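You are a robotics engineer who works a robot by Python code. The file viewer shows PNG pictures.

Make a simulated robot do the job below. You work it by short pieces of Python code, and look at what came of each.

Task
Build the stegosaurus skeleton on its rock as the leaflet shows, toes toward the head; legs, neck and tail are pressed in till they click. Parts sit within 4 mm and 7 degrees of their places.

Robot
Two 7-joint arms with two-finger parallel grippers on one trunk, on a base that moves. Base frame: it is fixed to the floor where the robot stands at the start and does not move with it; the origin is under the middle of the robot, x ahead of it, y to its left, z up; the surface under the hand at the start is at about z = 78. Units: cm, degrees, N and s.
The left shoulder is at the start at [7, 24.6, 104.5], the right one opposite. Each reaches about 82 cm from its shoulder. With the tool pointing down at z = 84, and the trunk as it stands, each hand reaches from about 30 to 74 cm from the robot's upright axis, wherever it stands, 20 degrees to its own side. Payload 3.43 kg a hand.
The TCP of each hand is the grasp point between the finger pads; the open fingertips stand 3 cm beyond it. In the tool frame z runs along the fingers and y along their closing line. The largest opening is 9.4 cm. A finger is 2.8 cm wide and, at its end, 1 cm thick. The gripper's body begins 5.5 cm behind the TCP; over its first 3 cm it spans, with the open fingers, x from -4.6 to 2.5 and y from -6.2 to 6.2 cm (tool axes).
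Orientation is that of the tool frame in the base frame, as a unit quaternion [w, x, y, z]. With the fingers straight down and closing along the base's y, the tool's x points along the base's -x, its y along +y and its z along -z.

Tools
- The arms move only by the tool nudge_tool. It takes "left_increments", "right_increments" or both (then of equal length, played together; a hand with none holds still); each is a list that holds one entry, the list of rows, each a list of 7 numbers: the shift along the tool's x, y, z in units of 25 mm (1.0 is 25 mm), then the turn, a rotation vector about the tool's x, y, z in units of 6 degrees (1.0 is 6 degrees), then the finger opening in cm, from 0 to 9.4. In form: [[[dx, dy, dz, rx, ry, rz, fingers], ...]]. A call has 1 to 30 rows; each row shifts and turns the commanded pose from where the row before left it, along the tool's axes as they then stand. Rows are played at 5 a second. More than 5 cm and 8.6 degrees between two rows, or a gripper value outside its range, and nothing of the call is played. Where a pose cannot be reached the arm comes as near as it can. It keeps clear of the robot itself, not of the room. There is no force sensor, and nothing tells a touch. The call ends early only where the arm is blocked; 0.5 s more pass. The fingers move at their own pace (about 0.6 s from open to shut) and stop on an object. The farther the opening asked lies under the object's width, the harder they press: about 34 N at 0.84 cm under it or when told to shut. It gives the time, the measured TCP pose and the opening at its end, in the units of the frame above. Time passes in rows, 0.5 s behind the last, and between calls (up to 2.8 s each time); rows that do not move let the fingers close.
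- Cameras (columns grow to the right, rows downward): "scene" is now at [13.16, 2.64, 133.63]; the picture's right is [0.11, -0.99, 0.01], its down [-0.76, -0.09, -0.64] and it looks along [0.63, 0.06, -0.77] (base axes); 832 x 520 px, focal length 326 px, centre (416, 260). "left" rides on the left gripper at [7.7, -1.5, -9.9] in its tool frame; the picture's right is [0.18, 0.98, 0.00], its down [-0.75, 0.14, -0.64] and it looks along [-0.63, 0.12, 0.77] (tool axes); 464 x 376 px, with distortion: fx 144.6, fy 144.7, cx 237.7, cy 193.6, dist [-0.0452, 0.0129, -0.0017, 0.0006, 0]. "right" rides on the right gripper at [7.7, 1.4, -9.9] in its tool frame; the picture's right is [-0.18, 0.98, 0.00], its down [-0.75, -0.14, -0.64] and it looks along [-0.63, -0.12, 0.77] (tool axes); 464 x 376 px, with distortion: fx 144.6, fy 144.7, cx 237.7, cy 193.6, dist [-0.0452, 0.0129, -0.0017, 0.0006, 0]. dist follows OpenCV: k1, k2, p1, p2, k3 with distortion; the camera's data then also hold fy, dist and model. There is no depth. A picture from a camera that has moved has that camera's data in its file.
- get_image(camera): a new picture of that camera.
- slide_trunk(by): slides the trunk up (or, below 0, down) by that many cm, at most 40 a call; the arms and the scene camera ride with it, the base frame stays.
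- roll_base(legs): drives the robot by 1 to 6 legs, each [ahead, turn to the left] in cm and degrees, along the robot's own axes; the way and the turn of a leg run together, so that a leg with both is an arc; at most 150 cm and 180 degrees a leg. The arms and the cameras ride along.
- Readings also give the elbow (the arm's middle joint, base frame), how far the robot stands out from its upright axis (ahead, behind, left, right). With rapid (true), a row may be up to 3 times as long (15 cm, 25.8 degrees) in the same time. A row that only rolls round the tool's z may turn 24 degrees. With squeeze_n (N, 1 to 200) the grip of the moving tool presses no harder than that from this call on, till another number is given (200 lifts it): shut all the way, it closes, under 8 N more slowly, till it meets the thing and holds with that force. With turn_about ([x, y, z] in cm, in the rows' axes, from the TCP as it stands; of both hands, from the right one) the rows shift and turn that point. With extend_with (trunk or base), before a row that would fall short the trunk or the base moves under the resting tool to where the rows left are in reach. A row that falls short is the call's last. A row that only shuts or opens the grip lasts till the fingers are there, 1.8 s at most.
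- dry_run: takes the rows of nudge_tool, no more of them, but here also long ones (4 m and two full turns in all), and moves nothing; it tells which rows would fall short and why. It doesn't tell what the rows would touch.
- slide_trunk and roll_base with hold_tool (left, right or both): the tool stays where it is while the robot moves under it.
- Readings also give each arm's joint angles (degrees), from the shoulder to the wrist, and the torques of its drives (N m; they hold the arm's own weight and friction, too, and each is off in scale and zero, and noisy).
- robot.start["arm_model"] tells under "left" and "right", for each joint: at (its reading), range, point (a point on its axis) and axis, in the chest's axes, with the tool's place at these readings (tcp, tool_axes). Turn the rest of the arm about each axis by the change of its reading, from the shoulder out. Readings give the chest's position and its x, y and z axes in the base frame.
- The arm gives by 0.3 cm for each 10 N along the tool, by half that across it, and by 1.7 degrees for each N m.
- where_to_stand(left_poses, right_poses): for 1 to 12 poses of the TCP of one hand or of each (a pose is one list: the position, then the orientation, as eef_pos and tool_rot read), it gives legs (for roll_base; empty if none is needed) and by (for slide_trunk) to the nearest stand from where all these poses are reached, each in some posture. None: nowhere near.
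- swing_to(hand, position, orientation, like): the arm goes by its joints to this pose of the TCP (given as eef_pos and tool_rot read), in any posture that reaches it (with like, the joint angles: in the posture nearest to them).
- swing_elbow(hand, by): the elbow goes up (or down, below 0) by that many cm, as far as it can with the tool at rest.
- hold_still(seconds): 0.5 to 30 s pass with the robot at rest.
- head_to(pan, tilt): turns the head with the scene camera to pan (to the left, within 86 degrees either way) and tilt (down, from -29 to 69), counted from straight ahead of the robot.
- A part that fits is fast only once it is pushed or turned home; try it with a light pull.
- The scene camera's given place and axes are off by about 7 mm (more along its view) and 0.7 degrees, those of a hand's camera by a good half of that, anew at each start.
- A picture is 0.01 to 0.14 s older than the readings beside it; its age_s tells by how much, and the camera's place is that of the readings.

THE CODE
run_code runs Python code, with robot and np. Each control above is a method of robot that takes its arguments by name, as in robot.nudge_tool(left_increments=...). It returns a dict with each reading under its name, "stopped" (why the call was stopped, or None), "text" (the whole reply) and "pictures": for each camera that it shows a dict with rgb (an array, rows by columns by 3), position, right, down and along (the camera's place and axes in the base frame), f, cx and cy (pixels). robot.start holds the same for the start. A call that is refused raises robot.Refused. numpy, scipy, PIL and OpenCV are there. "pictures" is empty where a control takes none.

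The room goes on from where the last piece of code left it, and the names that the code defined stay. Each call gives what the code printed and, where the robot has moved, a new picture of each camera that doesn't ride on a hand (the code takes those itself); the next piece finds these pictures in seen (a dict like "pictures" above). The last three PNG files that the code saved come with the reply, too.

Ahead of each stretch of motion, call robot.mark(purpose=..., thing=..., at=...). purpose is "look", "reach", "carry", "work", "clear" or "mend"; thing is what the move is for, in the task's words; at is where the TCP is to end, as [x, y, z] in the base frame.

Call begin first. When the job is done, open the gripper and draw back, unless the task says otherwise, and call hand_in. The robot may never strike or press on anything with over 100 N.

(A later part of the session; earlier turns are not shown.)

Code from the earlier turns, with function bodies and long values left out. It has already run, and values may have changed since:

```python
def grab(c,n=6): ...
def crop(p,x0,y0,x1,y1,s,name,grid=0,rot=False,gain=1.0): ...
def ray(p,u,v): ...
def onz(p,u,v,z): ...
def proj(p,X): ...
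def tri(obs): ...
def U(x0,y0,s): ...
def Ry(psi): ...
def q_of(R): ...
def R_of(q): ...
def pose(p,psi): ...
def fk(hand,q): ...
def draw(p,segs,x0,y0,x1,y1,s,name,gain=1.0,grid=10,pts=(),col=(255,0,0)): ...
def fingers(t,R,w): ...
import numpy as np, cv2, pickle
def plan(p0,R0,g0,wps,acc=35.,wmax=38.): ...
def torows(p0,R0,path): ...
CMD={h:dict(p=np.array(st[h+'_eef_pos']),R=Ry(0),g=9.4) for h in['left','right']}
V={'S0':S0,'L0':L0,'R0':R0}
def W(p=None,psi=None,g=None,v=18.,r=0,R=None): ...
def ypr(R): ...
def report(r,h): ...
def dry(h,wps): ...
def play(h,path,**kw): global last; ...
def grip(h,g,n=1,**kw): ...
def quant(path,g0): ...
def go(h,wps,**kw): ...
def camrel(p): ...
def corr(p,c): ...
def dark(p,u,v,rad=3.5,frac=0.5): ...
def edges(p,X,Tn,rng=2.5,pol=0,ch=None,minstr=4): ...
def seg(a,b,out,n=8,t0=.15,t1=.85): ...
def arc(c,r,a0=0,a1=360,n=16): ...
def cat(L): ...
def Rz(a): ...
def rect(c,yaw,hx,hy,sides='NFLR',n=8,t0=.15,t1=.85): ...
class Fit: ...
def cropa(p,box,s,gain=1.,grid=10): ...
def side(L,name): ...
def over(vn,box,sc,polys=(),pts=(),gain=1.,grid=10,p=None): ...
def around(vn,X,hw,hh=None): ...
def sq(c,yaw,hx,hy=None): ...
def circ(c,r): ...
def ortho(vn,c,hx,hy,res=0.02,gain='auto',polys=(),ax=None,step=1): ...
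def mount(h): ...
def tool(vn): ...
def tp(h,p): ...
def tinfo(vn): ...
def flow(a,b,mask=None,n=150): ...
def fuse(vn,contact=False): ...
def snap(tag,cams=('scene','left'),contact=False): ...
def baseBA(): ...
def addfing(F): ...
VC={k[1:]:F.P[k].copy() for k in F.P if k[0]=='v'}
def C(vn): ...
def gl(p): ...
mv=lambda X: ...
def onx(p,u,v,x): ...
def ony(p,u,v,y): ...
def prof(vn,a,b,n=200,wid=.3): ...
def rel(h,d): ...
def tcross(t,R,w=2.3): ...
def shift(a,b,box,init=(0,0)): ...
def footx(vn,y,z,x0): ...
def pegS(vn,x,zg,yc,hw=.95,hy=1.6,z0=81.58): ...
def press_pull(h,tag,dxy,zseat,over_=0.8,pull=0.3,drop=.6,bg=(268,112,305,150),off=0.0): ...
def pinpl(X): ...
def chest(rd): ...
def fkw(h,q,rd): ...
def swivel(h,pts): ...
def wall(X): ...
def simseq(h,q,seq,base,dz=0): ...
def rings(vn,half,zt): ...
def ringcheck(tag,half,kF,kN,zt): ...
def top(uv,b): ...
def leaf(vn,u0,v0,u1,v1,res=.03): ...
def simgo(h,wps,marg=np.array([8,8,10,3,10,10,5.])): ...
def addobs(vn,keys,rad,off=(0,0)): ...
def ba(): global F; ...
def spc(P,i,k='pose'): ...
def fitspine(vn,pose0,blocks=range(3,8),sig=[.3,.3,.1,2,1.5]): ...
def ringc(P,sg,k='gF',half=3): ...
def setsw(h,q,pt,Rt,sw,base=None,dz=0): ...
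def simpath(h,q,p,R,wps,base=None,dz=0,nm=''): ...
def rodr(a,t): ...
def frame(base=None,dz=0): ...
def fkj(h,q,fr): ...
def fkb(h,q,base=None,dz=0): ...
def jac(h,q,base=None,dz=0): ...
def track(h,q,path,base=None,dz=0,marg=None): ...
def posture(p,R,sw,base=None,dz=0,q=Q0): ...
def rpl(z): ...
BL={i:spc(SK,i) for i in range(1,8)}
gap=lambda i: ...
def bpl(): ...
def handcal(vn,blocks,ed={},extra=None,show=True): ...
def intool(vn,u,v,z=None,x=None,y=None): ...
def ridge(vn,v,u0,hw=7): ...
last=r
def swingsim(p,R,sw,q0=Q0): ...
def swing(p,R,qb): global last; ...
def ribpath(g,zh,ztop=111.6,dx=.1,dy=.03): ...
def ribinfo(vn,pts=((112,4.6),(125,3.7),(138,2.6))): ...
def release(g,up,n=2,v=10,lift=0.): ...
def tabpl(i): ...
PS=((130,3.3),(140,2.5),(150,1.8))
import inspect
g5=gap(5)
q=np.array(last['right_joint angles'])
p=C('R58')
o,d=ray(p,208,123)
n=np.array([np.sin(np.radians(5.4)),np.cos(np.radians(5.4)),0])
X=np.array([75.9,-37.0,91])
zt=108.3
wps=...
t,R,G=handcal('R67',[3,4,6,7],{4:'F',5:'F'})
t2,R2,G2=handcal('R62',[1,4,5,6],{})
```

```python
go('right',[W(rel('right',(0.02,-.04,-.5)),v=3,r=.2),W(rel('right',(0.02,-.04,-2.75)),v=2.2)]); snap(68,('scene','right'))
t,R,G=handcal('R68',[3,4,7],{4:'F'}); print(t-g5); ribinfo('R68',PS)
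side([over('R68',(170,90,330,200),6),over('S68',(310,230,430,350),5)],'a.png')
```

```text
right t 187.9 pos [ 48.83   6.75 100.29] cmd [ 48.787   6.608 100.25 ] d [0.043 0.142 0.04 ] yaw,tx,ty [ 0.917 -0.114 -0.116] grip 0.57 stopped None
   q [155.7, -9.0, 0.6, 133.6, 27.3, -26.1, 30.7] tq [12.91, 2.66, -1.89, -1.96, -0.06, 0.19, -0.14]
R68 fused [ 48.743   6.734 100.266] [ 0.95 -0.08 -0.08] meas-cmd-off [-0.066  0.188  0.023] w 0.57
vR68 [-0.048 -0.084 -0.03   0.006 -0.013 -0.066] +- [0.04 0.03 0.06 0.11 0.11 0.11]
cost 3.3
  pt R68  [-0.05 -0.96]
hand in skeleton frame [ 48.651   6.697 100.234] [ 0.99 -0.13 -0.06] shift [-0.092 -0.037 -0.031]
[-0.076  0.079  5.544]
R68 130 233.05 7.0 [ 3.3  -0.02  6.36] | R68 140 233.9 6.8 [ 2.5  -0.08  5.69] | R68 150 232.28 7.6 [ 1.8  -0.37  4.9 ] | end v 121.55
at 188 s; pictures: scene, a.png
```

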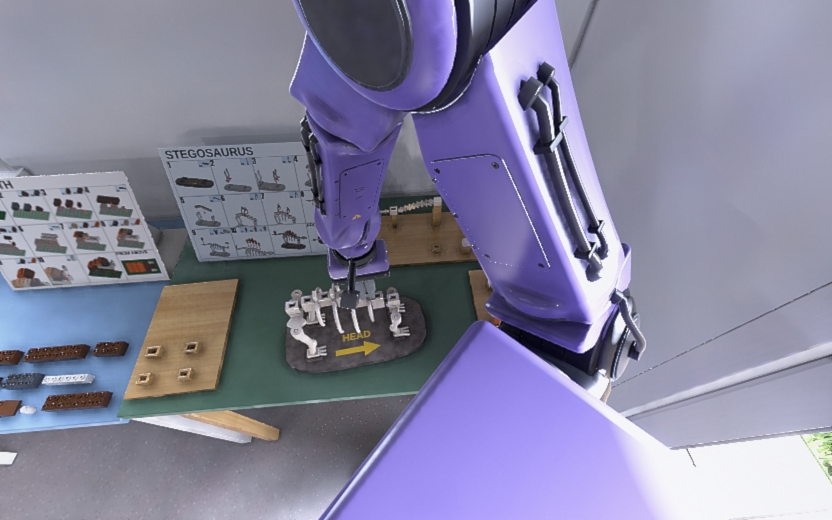

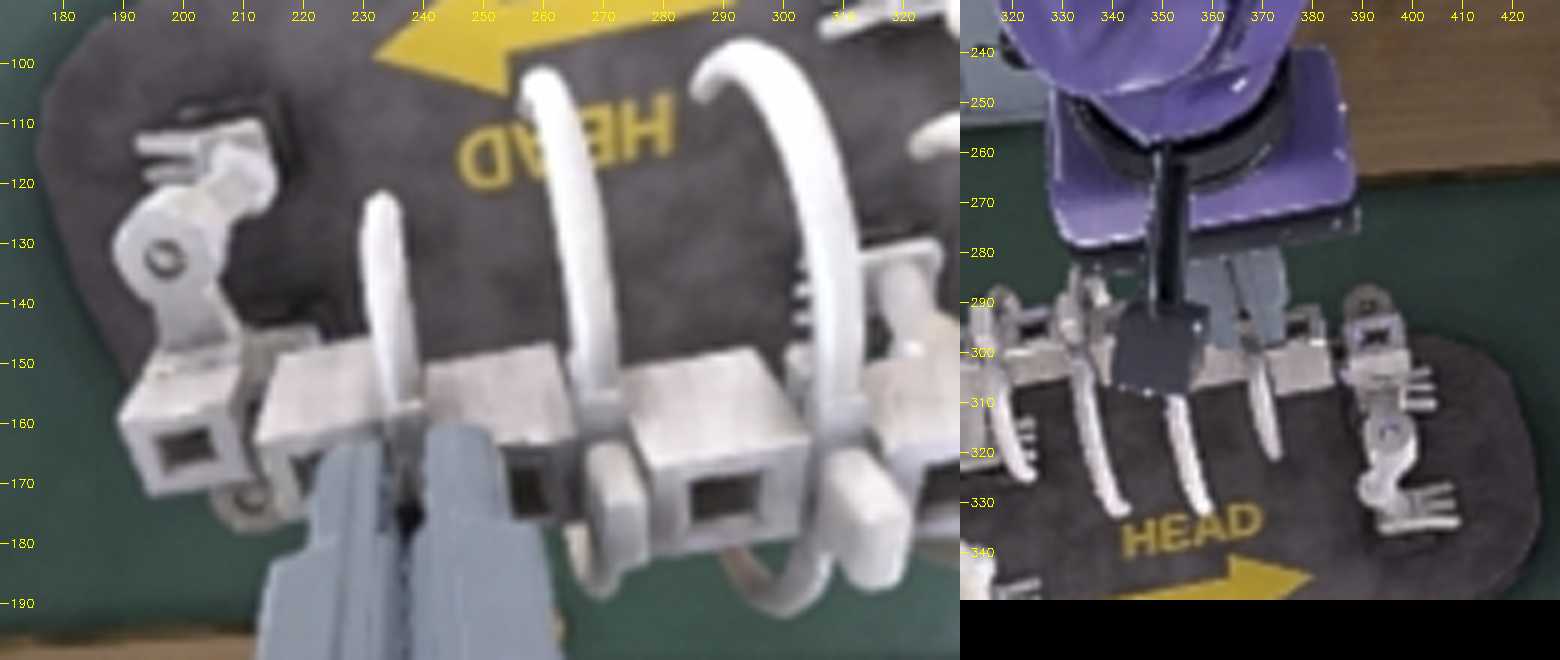

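```python
robot.mark(purpose='clear',thing='short rib',at=[48.8,6.6,105.3])
release(2.2,5,3); snap(69,('scene','right'))
t,R,G=handcal('R69',[2,3,4,7],{4:'F',5:'F'})
side([over('R69',(170,70,330,200),6,polys=[x for i in (2,3,4,5) for x in ([tabpl(i)] if not isinstance(tabpl(i),list) else tabpl(i))]),over('S69',(280,250,430,350),5)],'a.png')
```

```text
right t 190.1 pos [ 48.86   6.75 105.25] cmd [ 48.787   6.608 105.25 ] d [0.073 0.142 0.   ] yaw,tx,ty [ 0.917 -0.114 -0.116] grip 2.18 stopped None
   q [165.8, -10.4, 0.4, 134.4, 28.3, -37.2, 35.5] tq [11.49, 2.44, -1.98, -3.49, 0.05, 0.01, -0.08]
R69 fused [ 48.768   6.692 105.193] [ 0.95 -0.11 -0.12] meas-cmd-off [-0.029  0.125 -0.085] w 2.18
vR69 [-0.022 -0.011  0.017 -0.021 -0.018 -0.067] +- [0.05 0.04 0.06 0.11 0.11 0.11]
cost 3.5
hand in skeleton frame [ 48.769   6.665 105.176] [ 0.99 -0.17 -0.13] shift [ 0.001 -0.027 -0.017]
at 190 s; pictures: scene, a.png
```

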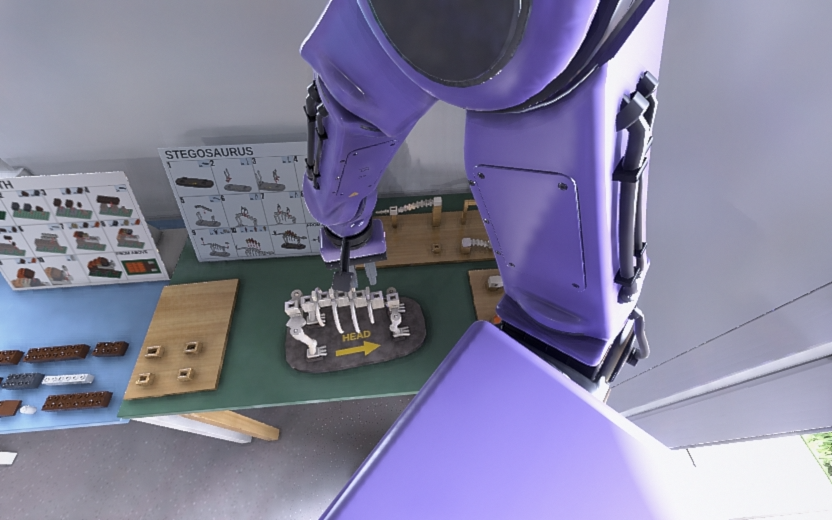

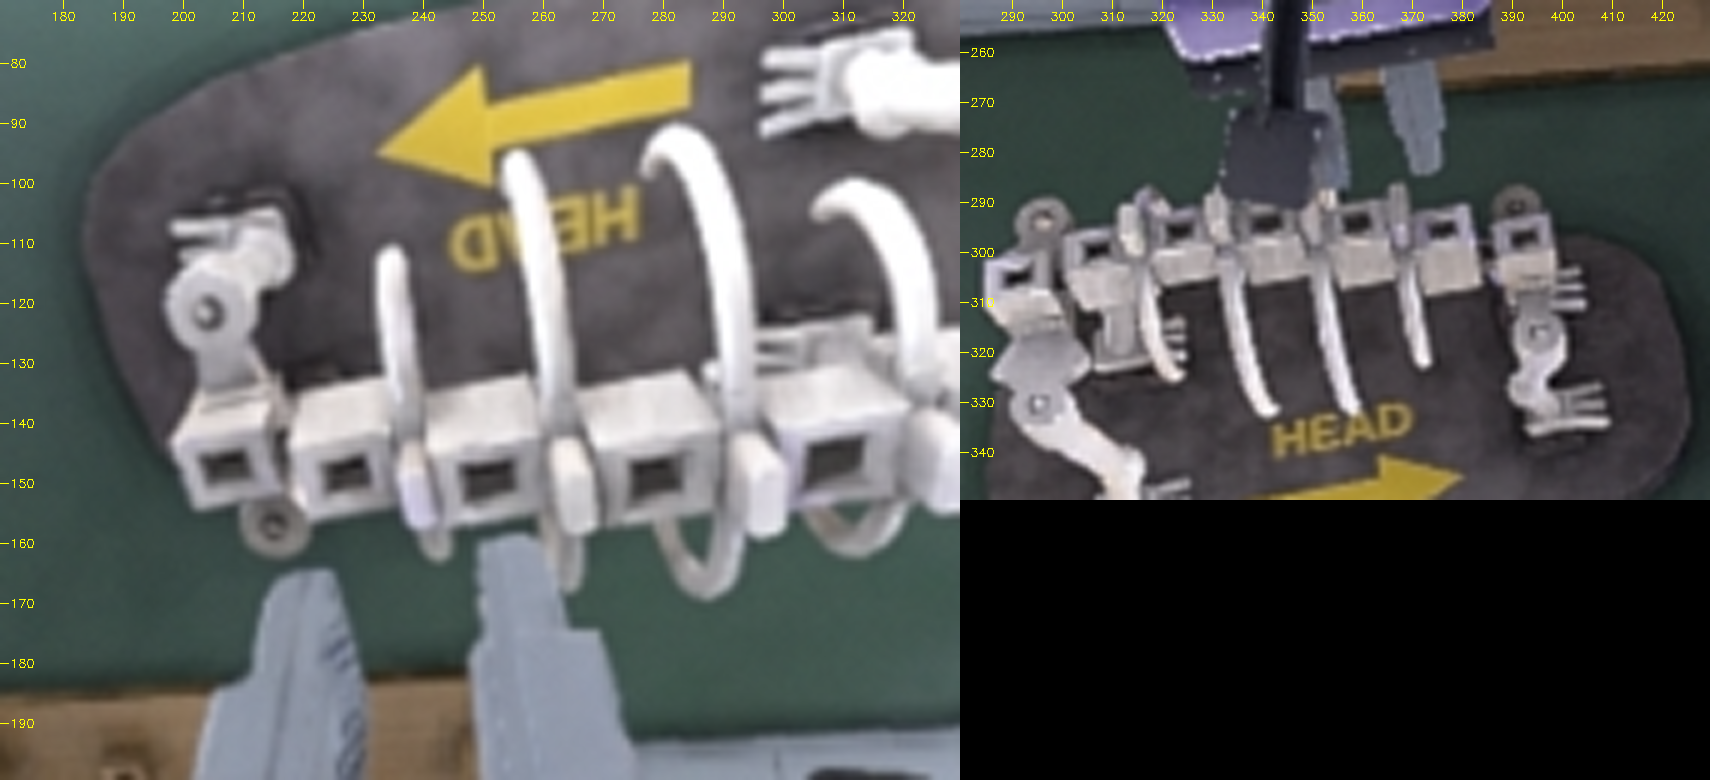

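```python
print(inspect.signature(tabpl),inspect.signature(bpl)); x=tabpl(5); print(type(x), x)
print([k for k in V])
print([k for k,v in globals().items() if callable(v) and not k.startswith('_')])
import os; print(os.getcwd(), sorted(os.listdir('.'))[:80])
```

```text
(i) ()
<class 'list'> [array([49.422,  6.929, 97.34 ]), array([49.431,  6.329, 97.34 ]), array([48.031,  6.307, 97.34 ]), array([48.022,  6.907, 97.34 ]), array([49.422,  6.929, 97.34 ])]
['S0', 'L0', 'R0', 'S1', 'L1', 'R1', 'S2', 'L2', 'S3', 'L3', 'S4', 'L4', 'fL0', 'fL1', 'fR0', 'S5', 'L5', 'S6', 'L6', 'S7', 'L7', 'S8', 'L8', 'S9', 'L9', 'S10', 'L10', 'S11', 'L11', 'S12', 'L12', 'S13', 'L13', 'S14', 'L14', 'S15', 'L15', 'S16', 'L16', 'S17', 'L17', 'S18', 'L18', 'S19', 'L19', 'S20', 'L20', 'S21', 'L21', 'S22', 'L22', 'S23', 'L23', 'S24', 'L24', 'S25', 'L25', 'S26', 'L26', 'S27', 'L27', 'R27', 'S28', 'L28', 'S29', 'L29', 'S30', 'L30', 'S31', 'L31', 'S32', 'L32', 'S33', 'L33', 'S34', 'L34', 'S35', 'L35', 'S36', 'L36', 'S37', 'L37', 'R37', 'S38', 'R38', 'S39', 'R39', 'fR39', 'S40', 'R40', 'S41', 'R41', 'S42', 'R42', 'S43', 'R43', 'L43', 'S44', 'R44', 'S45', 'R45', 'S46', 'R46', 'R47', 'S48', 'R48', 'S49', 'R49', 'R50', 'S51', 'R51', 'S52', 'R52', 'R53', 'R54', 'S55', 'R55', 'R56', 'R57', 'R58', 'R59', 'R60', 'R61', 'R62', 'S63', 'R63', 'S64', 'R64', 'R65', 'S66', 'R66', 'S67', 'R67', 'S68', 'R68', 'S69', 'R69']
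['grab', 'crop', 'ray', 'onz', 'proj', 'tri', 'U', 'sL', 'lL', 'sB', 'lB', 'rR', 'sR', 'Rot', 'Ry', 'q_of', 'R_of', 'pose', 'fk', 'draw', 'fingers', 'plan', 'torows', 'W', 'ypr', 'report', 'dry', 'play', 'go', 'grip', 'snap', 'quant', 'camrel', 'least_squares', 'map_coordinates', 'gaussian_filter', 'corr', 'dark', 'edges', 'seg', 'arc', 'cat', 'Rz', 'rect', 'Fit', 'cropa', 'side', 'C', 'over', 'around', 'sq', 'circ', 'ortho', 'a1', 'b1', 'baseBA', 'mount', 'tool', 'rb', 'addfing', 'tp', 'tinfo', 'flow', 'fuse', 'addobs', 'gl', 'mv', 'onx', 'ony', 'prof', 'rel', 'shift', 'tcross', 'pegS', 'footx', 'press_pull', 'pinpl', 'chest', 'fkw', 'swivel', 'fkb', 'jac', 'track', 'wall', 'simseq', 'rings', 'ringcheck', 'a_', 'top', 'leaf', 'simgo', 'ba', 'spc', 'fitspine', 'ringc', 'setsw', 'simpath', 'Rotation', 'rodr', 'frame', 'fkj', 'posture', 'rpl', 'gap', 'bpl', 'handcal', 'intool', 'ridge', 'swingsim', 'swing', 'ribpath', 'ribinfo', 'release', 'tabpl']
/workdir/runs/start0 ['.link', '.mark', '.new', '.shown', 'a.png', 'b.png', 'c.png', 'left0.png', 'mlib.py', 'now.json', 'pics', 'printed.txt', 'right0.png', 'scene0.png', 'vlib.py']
at 190 s; pictures: none, as the robot has not moved
```

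```python
side([over('R69',(190,110,330,180),8,polys=[tabpl(i) for i in (2,3,4,5)]),over('S69',(300,275,390,335),7,polys=[tabpl(i) for i in (2,3,4,5)])],'a.png')
TR=np.array([78.53,-14.33,89.1]); TS=np.array([79.67,-2.14,86.76]); NR=np.array([67.48,-19.96,83.8]); NS=np.array([66.82,-27.65,82.08])
for vn in V:
    if vn[0]=='R' and int(vn[1:])>=37:
        p=C(vn); print(vn,[ (proj(p,X)[0].round(0).tolist(), round(float(np.linalg.norm(X-p['position'])),0)) for X in (TR,TS,NR,NS)])
side([over('S69',(155,135,360,270),7)],'b.png')
```

```text
R37 [([294.0, 191.0], 46.0), ([332.0, 184.0], 53.0), ([271.0, 153.0], 43.0), ([243.0, 153.0], 44.0)]
R38 [([131.0, 118.0], 56.0), ([174.0, 138.0], 55.0), ([123.0, 62.0], 60.0), ([93.0, 38.0], 65.0)]
R39 [([93.0, 62.0], 18.0), ([177.0, 179.0], 22.0), ([207.0, -157.0], 22.0), ([-455.0, -5432.0], 27.0)]
R40 [([-54.0, 36.0], 14.0), ([156.0, 209.0], 18.0), ([68.0, -1138.0], 17.0), ([-3896858.0, -25169877.0], 23.0)]
R41 [([-51.0, 37.0], 14.0), ([156.0, 209.0], 18.0), ([74.0, -1086.0], 17.0), ([-2593427.0, -16680954.0], 23.0)]
R42 [([-3347.0, -2303.0], 42.0), ([-26.0, 67.0], 41.0), ([-3396.0, -4785.0], 41.0), ([-140630.0, -227757.0], 47.0)]
R43 [([-10521.0, -6849.0], 41.0), ([-69.0, 59.0], 39.0), ([-12045.0, -15928.0], 40.0), ([-2360298.0, -3690285.0], 45.0)]
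R44 [([-12370.0, -8201.0], 41.0), ([-74.0, 54.0], 39.0), ([-13964.0, -18798.0], 39.0), ([-3632644.0, -5794843.0], 45.0)]
R45 [([330.0, 142.0], 21.0), ([426.0, 117.0], 30.0), ([260.0, 39.0], 22.0), ([195.0, 60.0], 24.0)]
R46 [([347.0, 156.0], 18.0), ([463.0, 124.0], 28.0), ([266.0, 34.0], 19.0), ([189.0, 58.0], 21.0)]
R47 [([349.0, 155.0], 18.0), ([467.0, 123.0], 28.0), ([268.0, 32.0], 19.0), ([190.0, 58.0], 21.0)]
R48 [([172.0, 242.0], 54.0), ([210.0, 235.0], 51.0), ([145.0, 209.0], 53.0), ([125.0, 206.0], 59.0)]
R49 [([168.0, 250.0], 52.0), ([208.0, 242.0], 49.0), ([140.0, 216.0], 51.0), ([119.0, 213.0], 57.0)]
R50 [([167.0, 251.0], 52.0), ([207.0, 243.0], 49.0), ([138.0, 216.0], 51.0), ([118.0, 213.0], 57.0)]
R51 [([176.0, 230.0], 56.0), ([211.0, 223.0], 53.0), ([151.0, 198.0], 56.0), ([132.0, 196.0], 62.0)]
R52 [([355.0, 132.0], 24.0), ([448.0, 106.0], 34.0), ([293.0, 35.0], 25.0), ([228.0, 55.0], 26.0)]
R53 [([391.0, 146.0], 21.0), ([531.0, 107.0], 31.0), ([313.0, 18.0], 20.0), ([226.0, 47.0], 21.0)]
R54 [([391.0, 146.0], 21.0), ([531.0, 107.0], 31.0), ([313.0, 18.0], 20.0), ([226.0, 47.0], 21.0)]
R55 [([180.0, 242.0], 52.0), ([219.0, 234.0], 49.0), ([153.0, 208.0], 51.0), ([133.0, 206.0], 56.0)]
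R56 [([177.0, 251.0], 50.0), ([218.0, 243.0], 47.0), ([148.0, 216.0], 49.0), ([127.0, 213.0], 55.0)]
R57 [([182.0, 236.0], 53.0), ([219.0, 229.0], 50.0), ([156.0, 203.0], 52.0), ([137.0, 201.0], 58.0)]
R58 [([397.0, 127.0], 26.0), ([510.0, 95.0], 37.0), ([335.0, 21.0], 25.0), ([259.0, 45.0], 25.0)]
R59 [([435.0, 140.0], 23.0), ([618.0, 90.0], 35.0), ([363.0, 5.0], 22.0), ([265.0, 39.0], 21.0)]
R60 [([435.0, 140.0], 23.0), ([617.0, 90.0], 35.0), ([363.0, 6.0], 22.0), ([265.0, 39.0], 21.0)]
R61 [([163.0, 243.0], 56.0), ([200.0, 236.0], 52.0), ([136.0, 210.0], 55.0), ([117.0, 208.0], 61.0)]
R62 [([159.0, 251.0], 54.0), ([199.0, 244.0], 50.0), ([131.0, 217.0], 54.0), ([111.0, 214.0], 60.0)]
R63 [([165.0, 236.0], 56.0), ([201.0, 229.0], 53.0), ([139.0, 204.0], 56.0), ([121.0, 202.0], 62.0)]
R64 [([436.0, 122.0], 29.0), ([577.0, 81.0], 40.0), ([379.0, 9.0], 27.0), ([294.0, 37.0], 26.0)]
R65 [([491.0, 131.0], 27.0), ([761.0, 60.0], 38.0), ([426.0, -18.0], 24.0), ([307.0, 28.0], 22.0)]
R66 [([491.0, 131.0], 27.0), ([764.0, 60.0], 38.0), ([426.0, -18.0], 24.0), ([307.0, 28.0], 22.0)]
R67 [([188.0, 246.0], 49.0), ([228.0, 238.0], 47.0), ([160.0, 211.0], 48.0), ([138.0, 208.0], 53.0)]
R68 [([185.0, 254.0], 48.0), ([227.0, 246.0], 46.0), ([156.0, 218.0], 46.0), ([134.0, 215.0], 52.0)]
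R69 [([190.0, 239.0], 50.0), ([228.0, 232.0], 49.0), ([163.0, 205.0], 49.0), ([142.0, 203.0], 55.0)]
at 190 s; pictures: a.png, b.png
```

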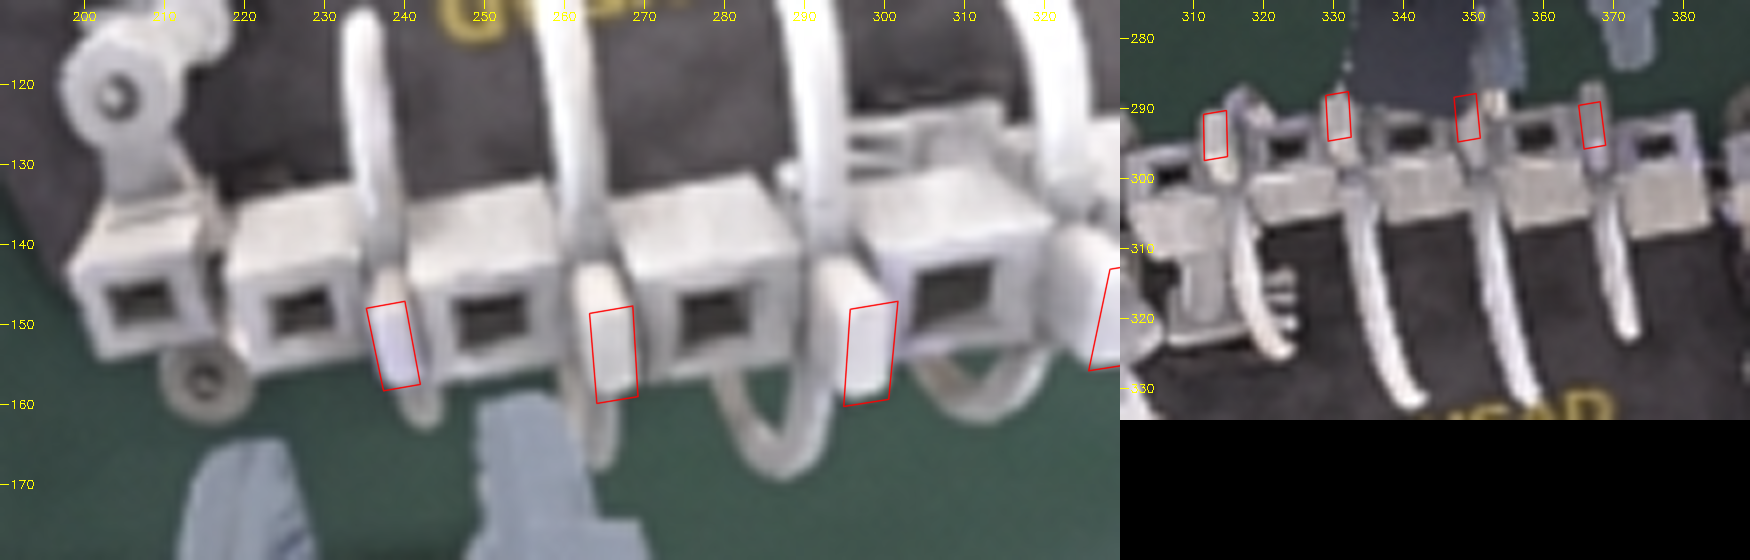

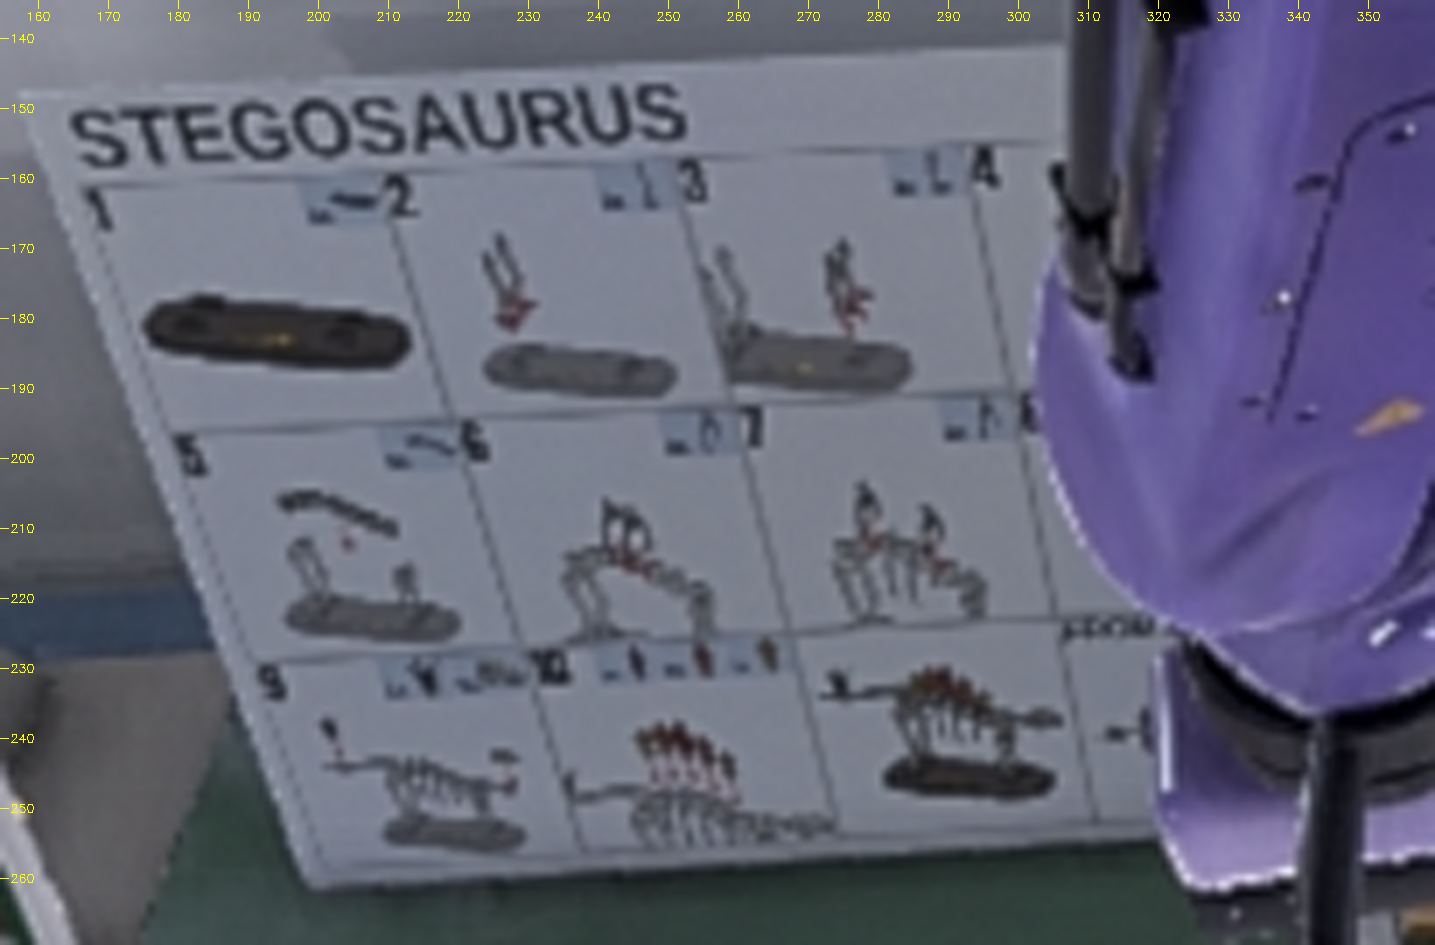

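```python
t,R=tool('R68'); X=t+R@intool('R68',233,121.6,z=7.6); print(X,[proj(C('R69'),X+[0,0,dz])[0].round(1) for dz in (0,-.3,-.6)])
print(ridge('R69',118,235)); g_=V['R69']['rgb'].astype(float).min(2); print([ (v,int(g_[v,235])) for v in range(107,115)])
g_=V['R68']['rgb'].astype(float).min(2); print([ (v,int(g_[v,233])) for v in range(118,126)])
side([over('R39',(50,20,230,230),4),over('R45',(295,90,464,190),5)],'a.png')
side([over('R45',(170,10,300,90),6),over('R58',(230,0,370,80),6)],'b.png')
side([over('R46',(315,110,464,200),6),over('R52',(325,90,464,180),6)],'c.png')
```

```text
[44.944  6.711 92.66 ] [array([234.6, 111.7]), array([234.7, 111.2]), array([234.7, 110.8])]
(np.float64(234.75000000000153), np.float64(5.10000000000116))
[(107, 91), (108, 88), (109, 84), (110, 115), (111, 198), (112, 246), (113, 249), (114, 245)]
[(118, 83), (119, 84), (120, 80), (121, 110), (122, 205), (123, 245), (124, 247), (125, 244)]
at 190 s; pictures: a.png, b.png, c.png
```

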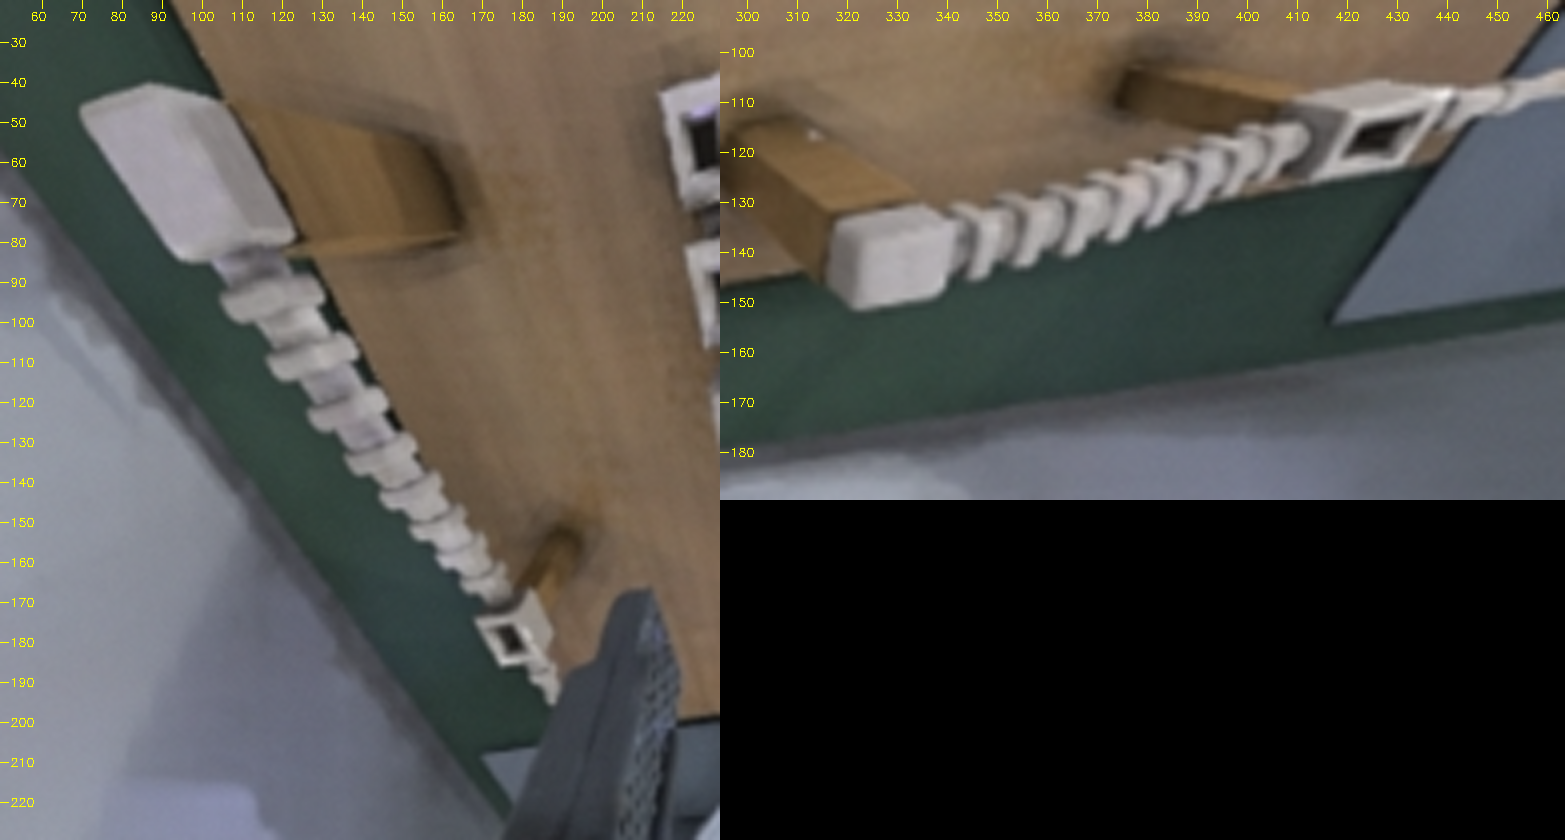

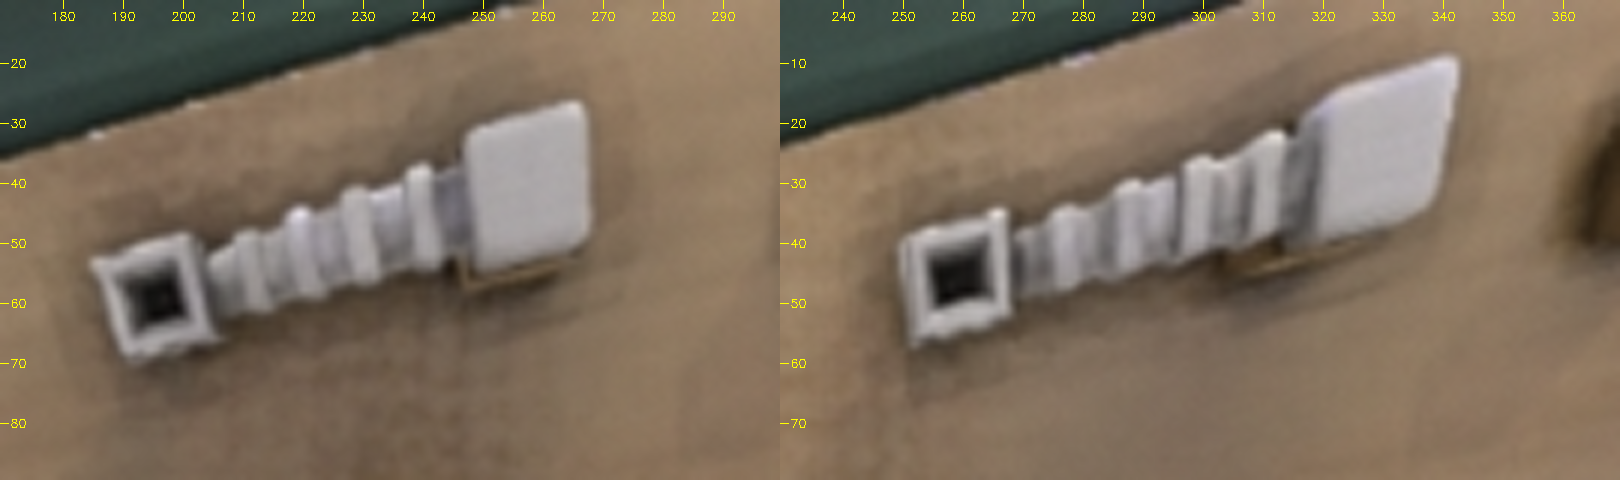

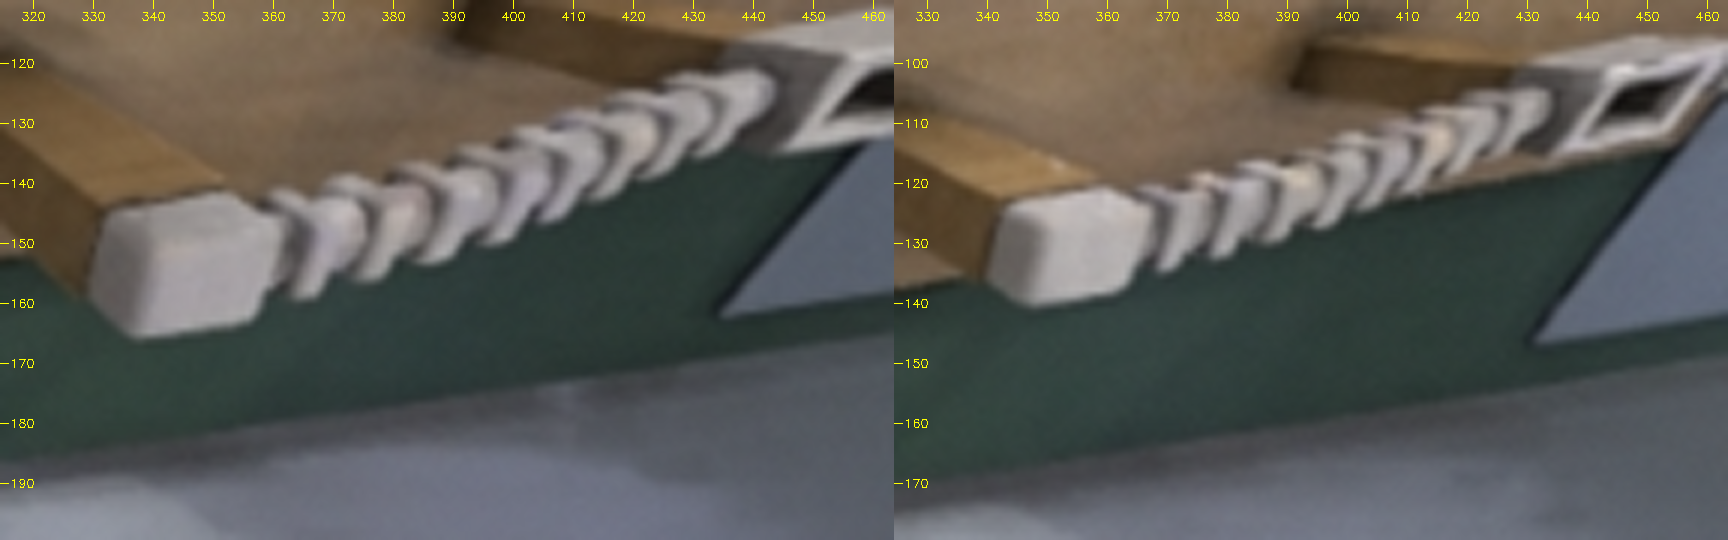

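```python
def boxsil(cam,top,yaw,dim,r=.12,skip=(),n=4,t0=.25,t1=.75,R=None,only=None):
    """silhouette edges of a rounded box; dim=(sx,sy,sz); faces named N,F (-x,+x), R,L (-y,+y), B,T; skip: edge names such as 'LT' or a face letter"""
    R=Rz(yaw) if R is None else R; h=np.array(dim)/2; c=np.array(top)-R[:,2]*h[2]; nm=[('N','F'),('R','L'),('B','T')]; L=[]; names=[]
    for a in range(3):
        b,d=[k for k in range(3) if k!=a]
        for sb in(-1,1):
            for sd in(-1,1):
                name=nm[b][sb>0]+nm[d][sd>0]
                m=c+R[:,b]*sb*(h[b]-r)+R[:,d]*sd*(h[d]-r); v=cam-m
                if only is None:
                    if (v@R[:,b]*sb>0)==(v@R[:,d]*sd>0): continue
                    if any(s==name or (len(s)==1 and s in name) for s in skip): continue
                elif name not in only: continue
                o=np.cross(v,R[:,a]); o/=np.linalg.norm(o); o*=np.sign(o@(R[:,b]*sb+R[:,d]*sd))
                L.append(seg(m+o*r-R[:,a]*h[a],m+o*r+R[:,a]*h[a],o,n,t0,t1)); names.append(name)
    return (cat(L) if L else None),names
def addbox(G,vn,key,skip=(),rng=2,pol=-1,r=.12,sig=.5,dimk=None,**kw):
    cam=C(vn)['position']; dk=dimk or key+'d'; P=G.P
    _,names=boxsil(cam,P[key][:3],P[key][3],P[dk],r,skip)
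    for nme in names: G.ed(vn,lambda P,nme=nme:boxsil(cam,P[key][:3],P[key][3],P[dk],r,only=[nme])[0],rng=rng,pol=pol,name=key+nme,sig=sig,**kw)
def boxpl(top,yaw,dim):
    a=sq(top,yaw,dim[0]/2,dim[1]/2); b=sq(np.array(top)-[0,0,dim[2]],yaw,dim[0]/2,dim[1]/2); return [a,gl(b)]+[gl([a[i],b[i]]) for i in range(4)]
G=Fit(); G.par('t',[78.53,-14.33,89.1,-5.4],[1,1,1,.3]); G.par('td',[2.0,2.2,1.4],.5); G.par('n',[67.48,-19.96,83.8,-5.4],[1,1,1,.3]); G.par('nd',[2.0,2.2,1.4],.5)
vs=['R39','R45','R46','R52','R53','R58','R59']
for vn in vs+['S69']: G.par('v'+vn,VC.get(vn,np.zeros(6)),[.05]*3+[.08]*3)
BLUE=dict(ch=(0,0,1))
for vn in vs:
    addbox(G,vn,'t',skip=('L',) if vn!='R39' else ('LB',),**BLUE)
    if vn!='R39': addbox(G,vn,'n',skip=('RB',),**BLUE)
addbox(G,'S69','t',skip=('LB',),rng=1.5,**BLUE)
G.solve((1.3,1,.7)); G.show(['t','td','n','nd'],thr=.8)
side([G.view(vn,around(vn,G.P['t'][:3]-[0,0,.6],30),5) for vn in ('R39','R45','R46','R53','R59')],'a.png')
side([G.view(vn,around(vn,G.P['n'][:3]-[0,0,.6],30),5) for vn in ('R45','R46','R52','R53','R58')],'b.png')
GT=G
```

```text
t [ 78.66  -14.252  89.325  -5.398] +- [0.04 0.04 0.06 0.28]
td [1.726 2.139 1.678] +- [0.02 0.03 0.03]
n [ 67.555 -20.192  83.773  -5.406] +- [0.02 0.04 0.11 0.27]
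nd [1.751 2.084 1.612] +- [0.01 0.03 0.19]
cost 20.0
  ed R52 nNR 4 / 4 mean 0.40 rms 0.52
  ed R59 nNT 0 / 4 
  ed R59 nNR 0 / 4
at 190 s; pictures: a.png, b.png
```

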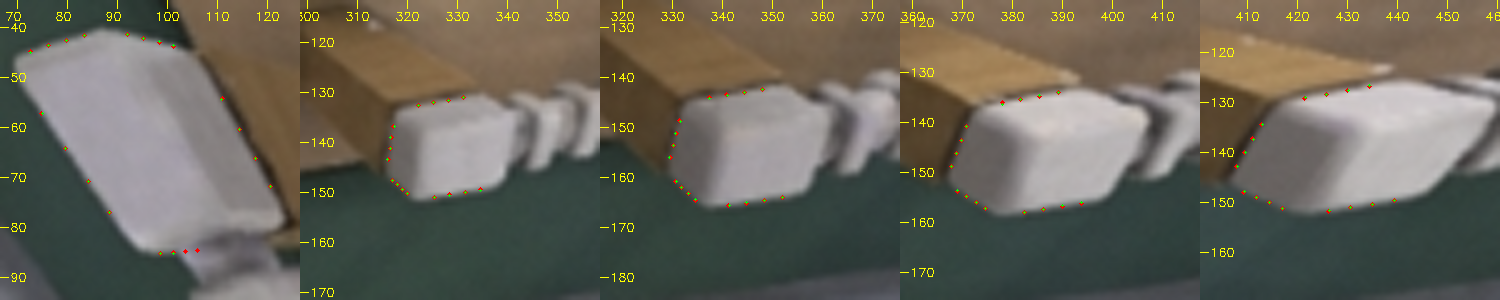

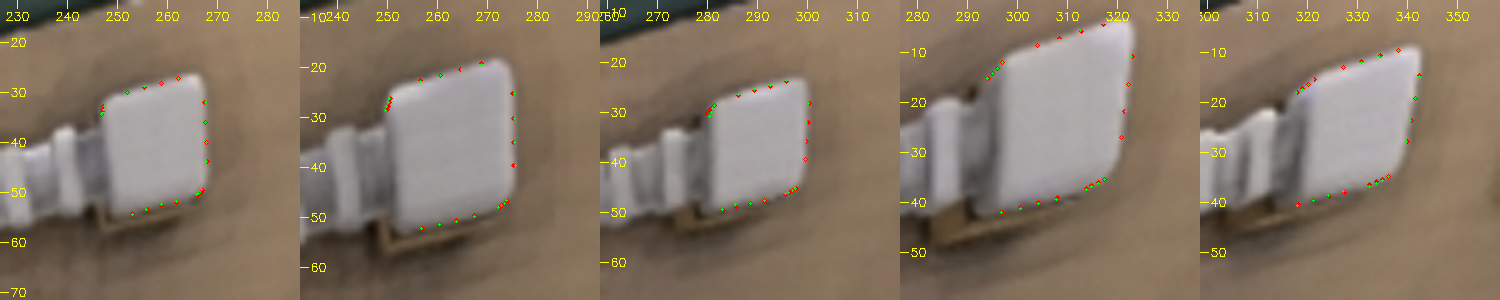

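```python
TR=GT.P['t'][:3].copy(); NR=GT.P['n'][:3].copy()
G=Fit(); G.par('ts',[79.8,-2.14,86.9,-5.4],[1,1,1,.3]); G.par('tsd',[1.83,2.33,2.0],.3); G.par('ns',[66.82,-27.65,82.2,-5.4],[1,1,1,.3]); G.par('nsd',[1.83,1.9,1.8],.3)
for vn in ['R39','R40','R45','R46','R52','R53','R58','R59','R64','S69']: G.par('v'+vn,GT.P.get('v'+vn,np.zeros(6)),[.04]*3+[.06]*3)
for vn,rad in (('R39',5),('R40',6),('R45',7),('R52',7),('S69',2.5)):
    u=proj(C(vn),G.P['ts'][:3]-[0,0,.13])[0]; G.pt(vn,lambda P:P['ts'][:3]-[0,0,.13],*dark(V[vn],*u,rad),.6)
    if vn!='S69': addbox(G,vn,'ts',skip=('L',) if vn in('R45','R52') else ('R','LB'),r=.02,**BLUE)
for vn in ['R45','R46','R52','R53','R58','R59','R64']:
    addbox(G,vn,'ns',skip=('L',),r=.02,**BLUE)
    G.ed(vn,lambda P:cat([rect(P['ns'][:3],P['ns'][3],P['nsd'][0]/2,P['nsd'][1]/2,'L',2,.08,.92)]),pol=-1,name='L',**BLUE)
G.solve((1.3,1,.7)); G.show(['ts','tsd','ns','nsd'],thr=.8)
side([G.view(vn,around(vn,G.P['ts'][:3]-[0,0,.6],24),6) for vn in ('R39','R40','R45','R52','S69')],'a.png')
side([G.view(vn,around(vn,G.P['ns'][:3]-[0,0,.6],24),6) for vn in ('R45','R46','R53','R59','R64')],'b.png')
GS=G
print(Rz(5.4)@(G.P['ts'][:3]-TR),Rz(5.4)@(G.P['ns'][:3]-NR))
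print([ (j['range']) for j in robot.start['arm_model']['right']['joints']] if 'joints' in robot.start['arm_model']['right'] else robot.start['arm_model']['right'].keys())
qb=swingsim(TR+[0,0,6.2],Ry(84.6),3)
q,p_,R_=simpath('right',qb,TR+[0,0,6.2],Ry(84.6),[W(TR+[0,0,1.7],v=6)],nm='down')
q,p_,R_=simpath('right',q,p_,R_,[W(TR+[0,0,4],v=4),W(TR+[0,0,10],v=12,r=5),W((64,8,105),v=18,r=10),W(BL[1]+[0,0,8],90.9,v=16,r=2),W(BL[1]+[0,0,5.5],v=6)],nm='carry')
```

```text
ts [79.81  -2.143 86.702 -5.38 ] +- [0.06 0.08 0.09 0.29]
tsd [1.627 2.148 1.706] +- [0.03 0.08 0.05]
ns [ 66.816 -27.593  82.126  -5.396] +- [0.02 0.02 0.11 0.27]
nsd [1.505 1.996 1.535] +- [0.02 0.02 0.14]
cost 35.0
  pt R45  [-1.86  0.2 ]
  pt R52  [-2.66  0.56]
  ed R45 tsRB 1 / 4 mean -0.81 rms 0.81
  ed R45 tsFR 2 / 4 mean -0.49 rms 0.51
  ed R45 nsFB 4 / 4 mean 0.01 rms 0.55
  ed R59 nsRB 0 / 4 
[ 0.006 12.164 -2.623] [-0.039 -7.438 -1.647]
dict_keys(['at', 'range', 'point', 'axis', 'slides', 'tcp', 'tool_axes'])
from [165.8 -10.4   0.4 134.4  28.3 -37.2  35.5] to [130.  36. -22.  77.   9. -51. -69.]
   [ 48.8   6.7 105.1] [ 1. -0. -0.] elbow [ 31.  -3. 151.] wall 39.1 50.7
   [ 52.2   8.5 105.5] [14.  4.  1.] elbow [ 35.  -4. 150.] wall 38.6 52.9
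   [ 56.2   9.2 105.4] [25.  6.  2.] elbow [ 38.  -5. 149.] wall 37.9 53.9
   [ 60.6   8.7 104.9] [36.  8.  2.] elbow [ 42.  -6. 148.] wall 37.0 53.8
   [ 65.1   6.7 103.8] [46.  9.  2.] elbow [ 45.  -8. 146.] wall 36.0 52.3
   [ 69.4   3.4 102.1] [56.  9.  1.] elbow [ 48.  -9. 144.] wall 34.7 49.4
   [ 73.3  -1.3 100.1] [66.  7.  1.] elbow [ 50. -11. 142.] wall 33.2 45.1
   [76.5 -7.2 97.8] [75.  4.  0.] elbow [ 52. -13. 139.] wall 31.5 39.4
   [ 78.7 -14.3  95.5] [85.  0. -0.] elbow [ 53. -15. 136.] wall 29.6 32.6
  down   n5 q [122.  38. -18.  73.   9. -48. -71.] j1max 129 j2min 36 |j6|min 48 j7max 71 j4max 76 elb [ 55. -15. 133.] sw 2 d 53.7 wall 29.6
  carry  n23 q [150. -16.  12. 110.  24. -44. -31.] j1max 153 j2min -16 |j6|min 44 j7max 71 j4max 111 elb [ 34.   4. 147.] sw -8 d 53.5 wall 29.6
at 190 s; pictures: a.png, b.png
```

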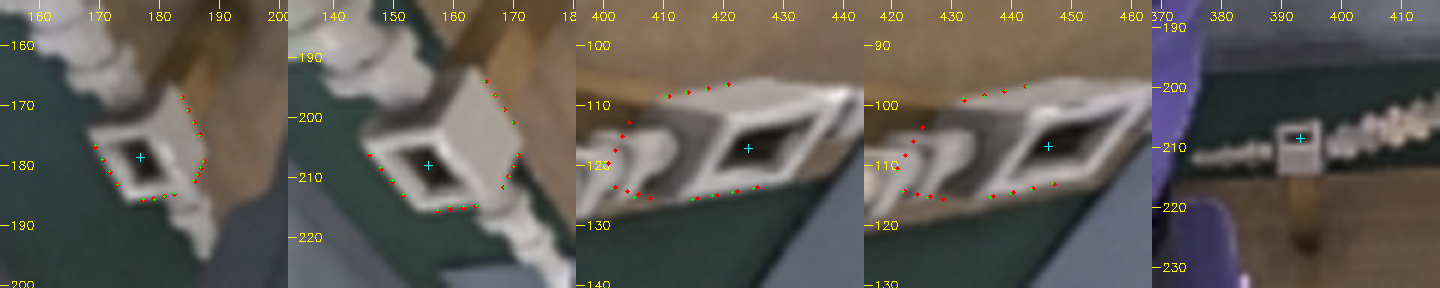

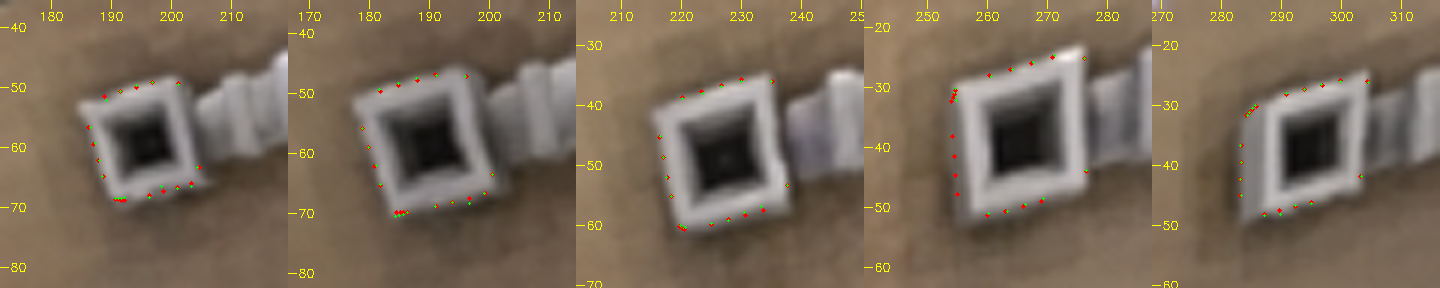

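```python
robot.mark(purpose='reach',thing='tail',at=[float(x) for x in (TR+[0,0,1.7]).round(2)])
swing(TR+[0,0,6.2],Ry(84.6),qb); snap(70,('scene','right'))
G=Fit(); G.par('t',GT.P['t'],[.3,.3,.05,.3]); G.par('td',GT.P['td'],.05); addbox(G,'R70','t',skip=('LT',),**BLUE); G.solve((1.3,1,.7)); G.show(thr=.6)
t,R=tool('R70'); print('root in tool',R.T@(G.P['t'][:3]-t))
side([over('R70',(190,90,290,200),7,polys=boxpl(TR,-5.4,GT.P['td'])),G.view('R70',(190,90,290,200),7)],'a.png')
```

```text
right t 192.9 pos [ 78.6  -14.32  95.61] cmd [ 78.66  -14.252  95.525] d [-0.06  -0.068  0.085] yaw,tx,ty [84.324  0.085  0.077] grip 2.18 stopped None
   q [130.0, 37.1, -20.9, 76.6, 7.1, -51.9, -67.6] tq [16.93, -7.5, 0.08, -4.33, 0.03, 0.13, -0.07]
   elbow [52.57, -16.21, 136.54]
R70 fused [ 78.63  -14.315  95.536] [84.38  0.12  0.12] meas-cmd-off [-0.044 -0.093  0.016] w 2.18
t [ 78.59  -14.282  89.329  -5.405] +- [0.02 0.05 0.05 0.29]
td [1.761 2.14  1.681] +- [0.03 0.05 0.05]
cost 1.1
root in tool [-0.017  0.029  6.207]
at 193 s; pictures: scene, a.png
```

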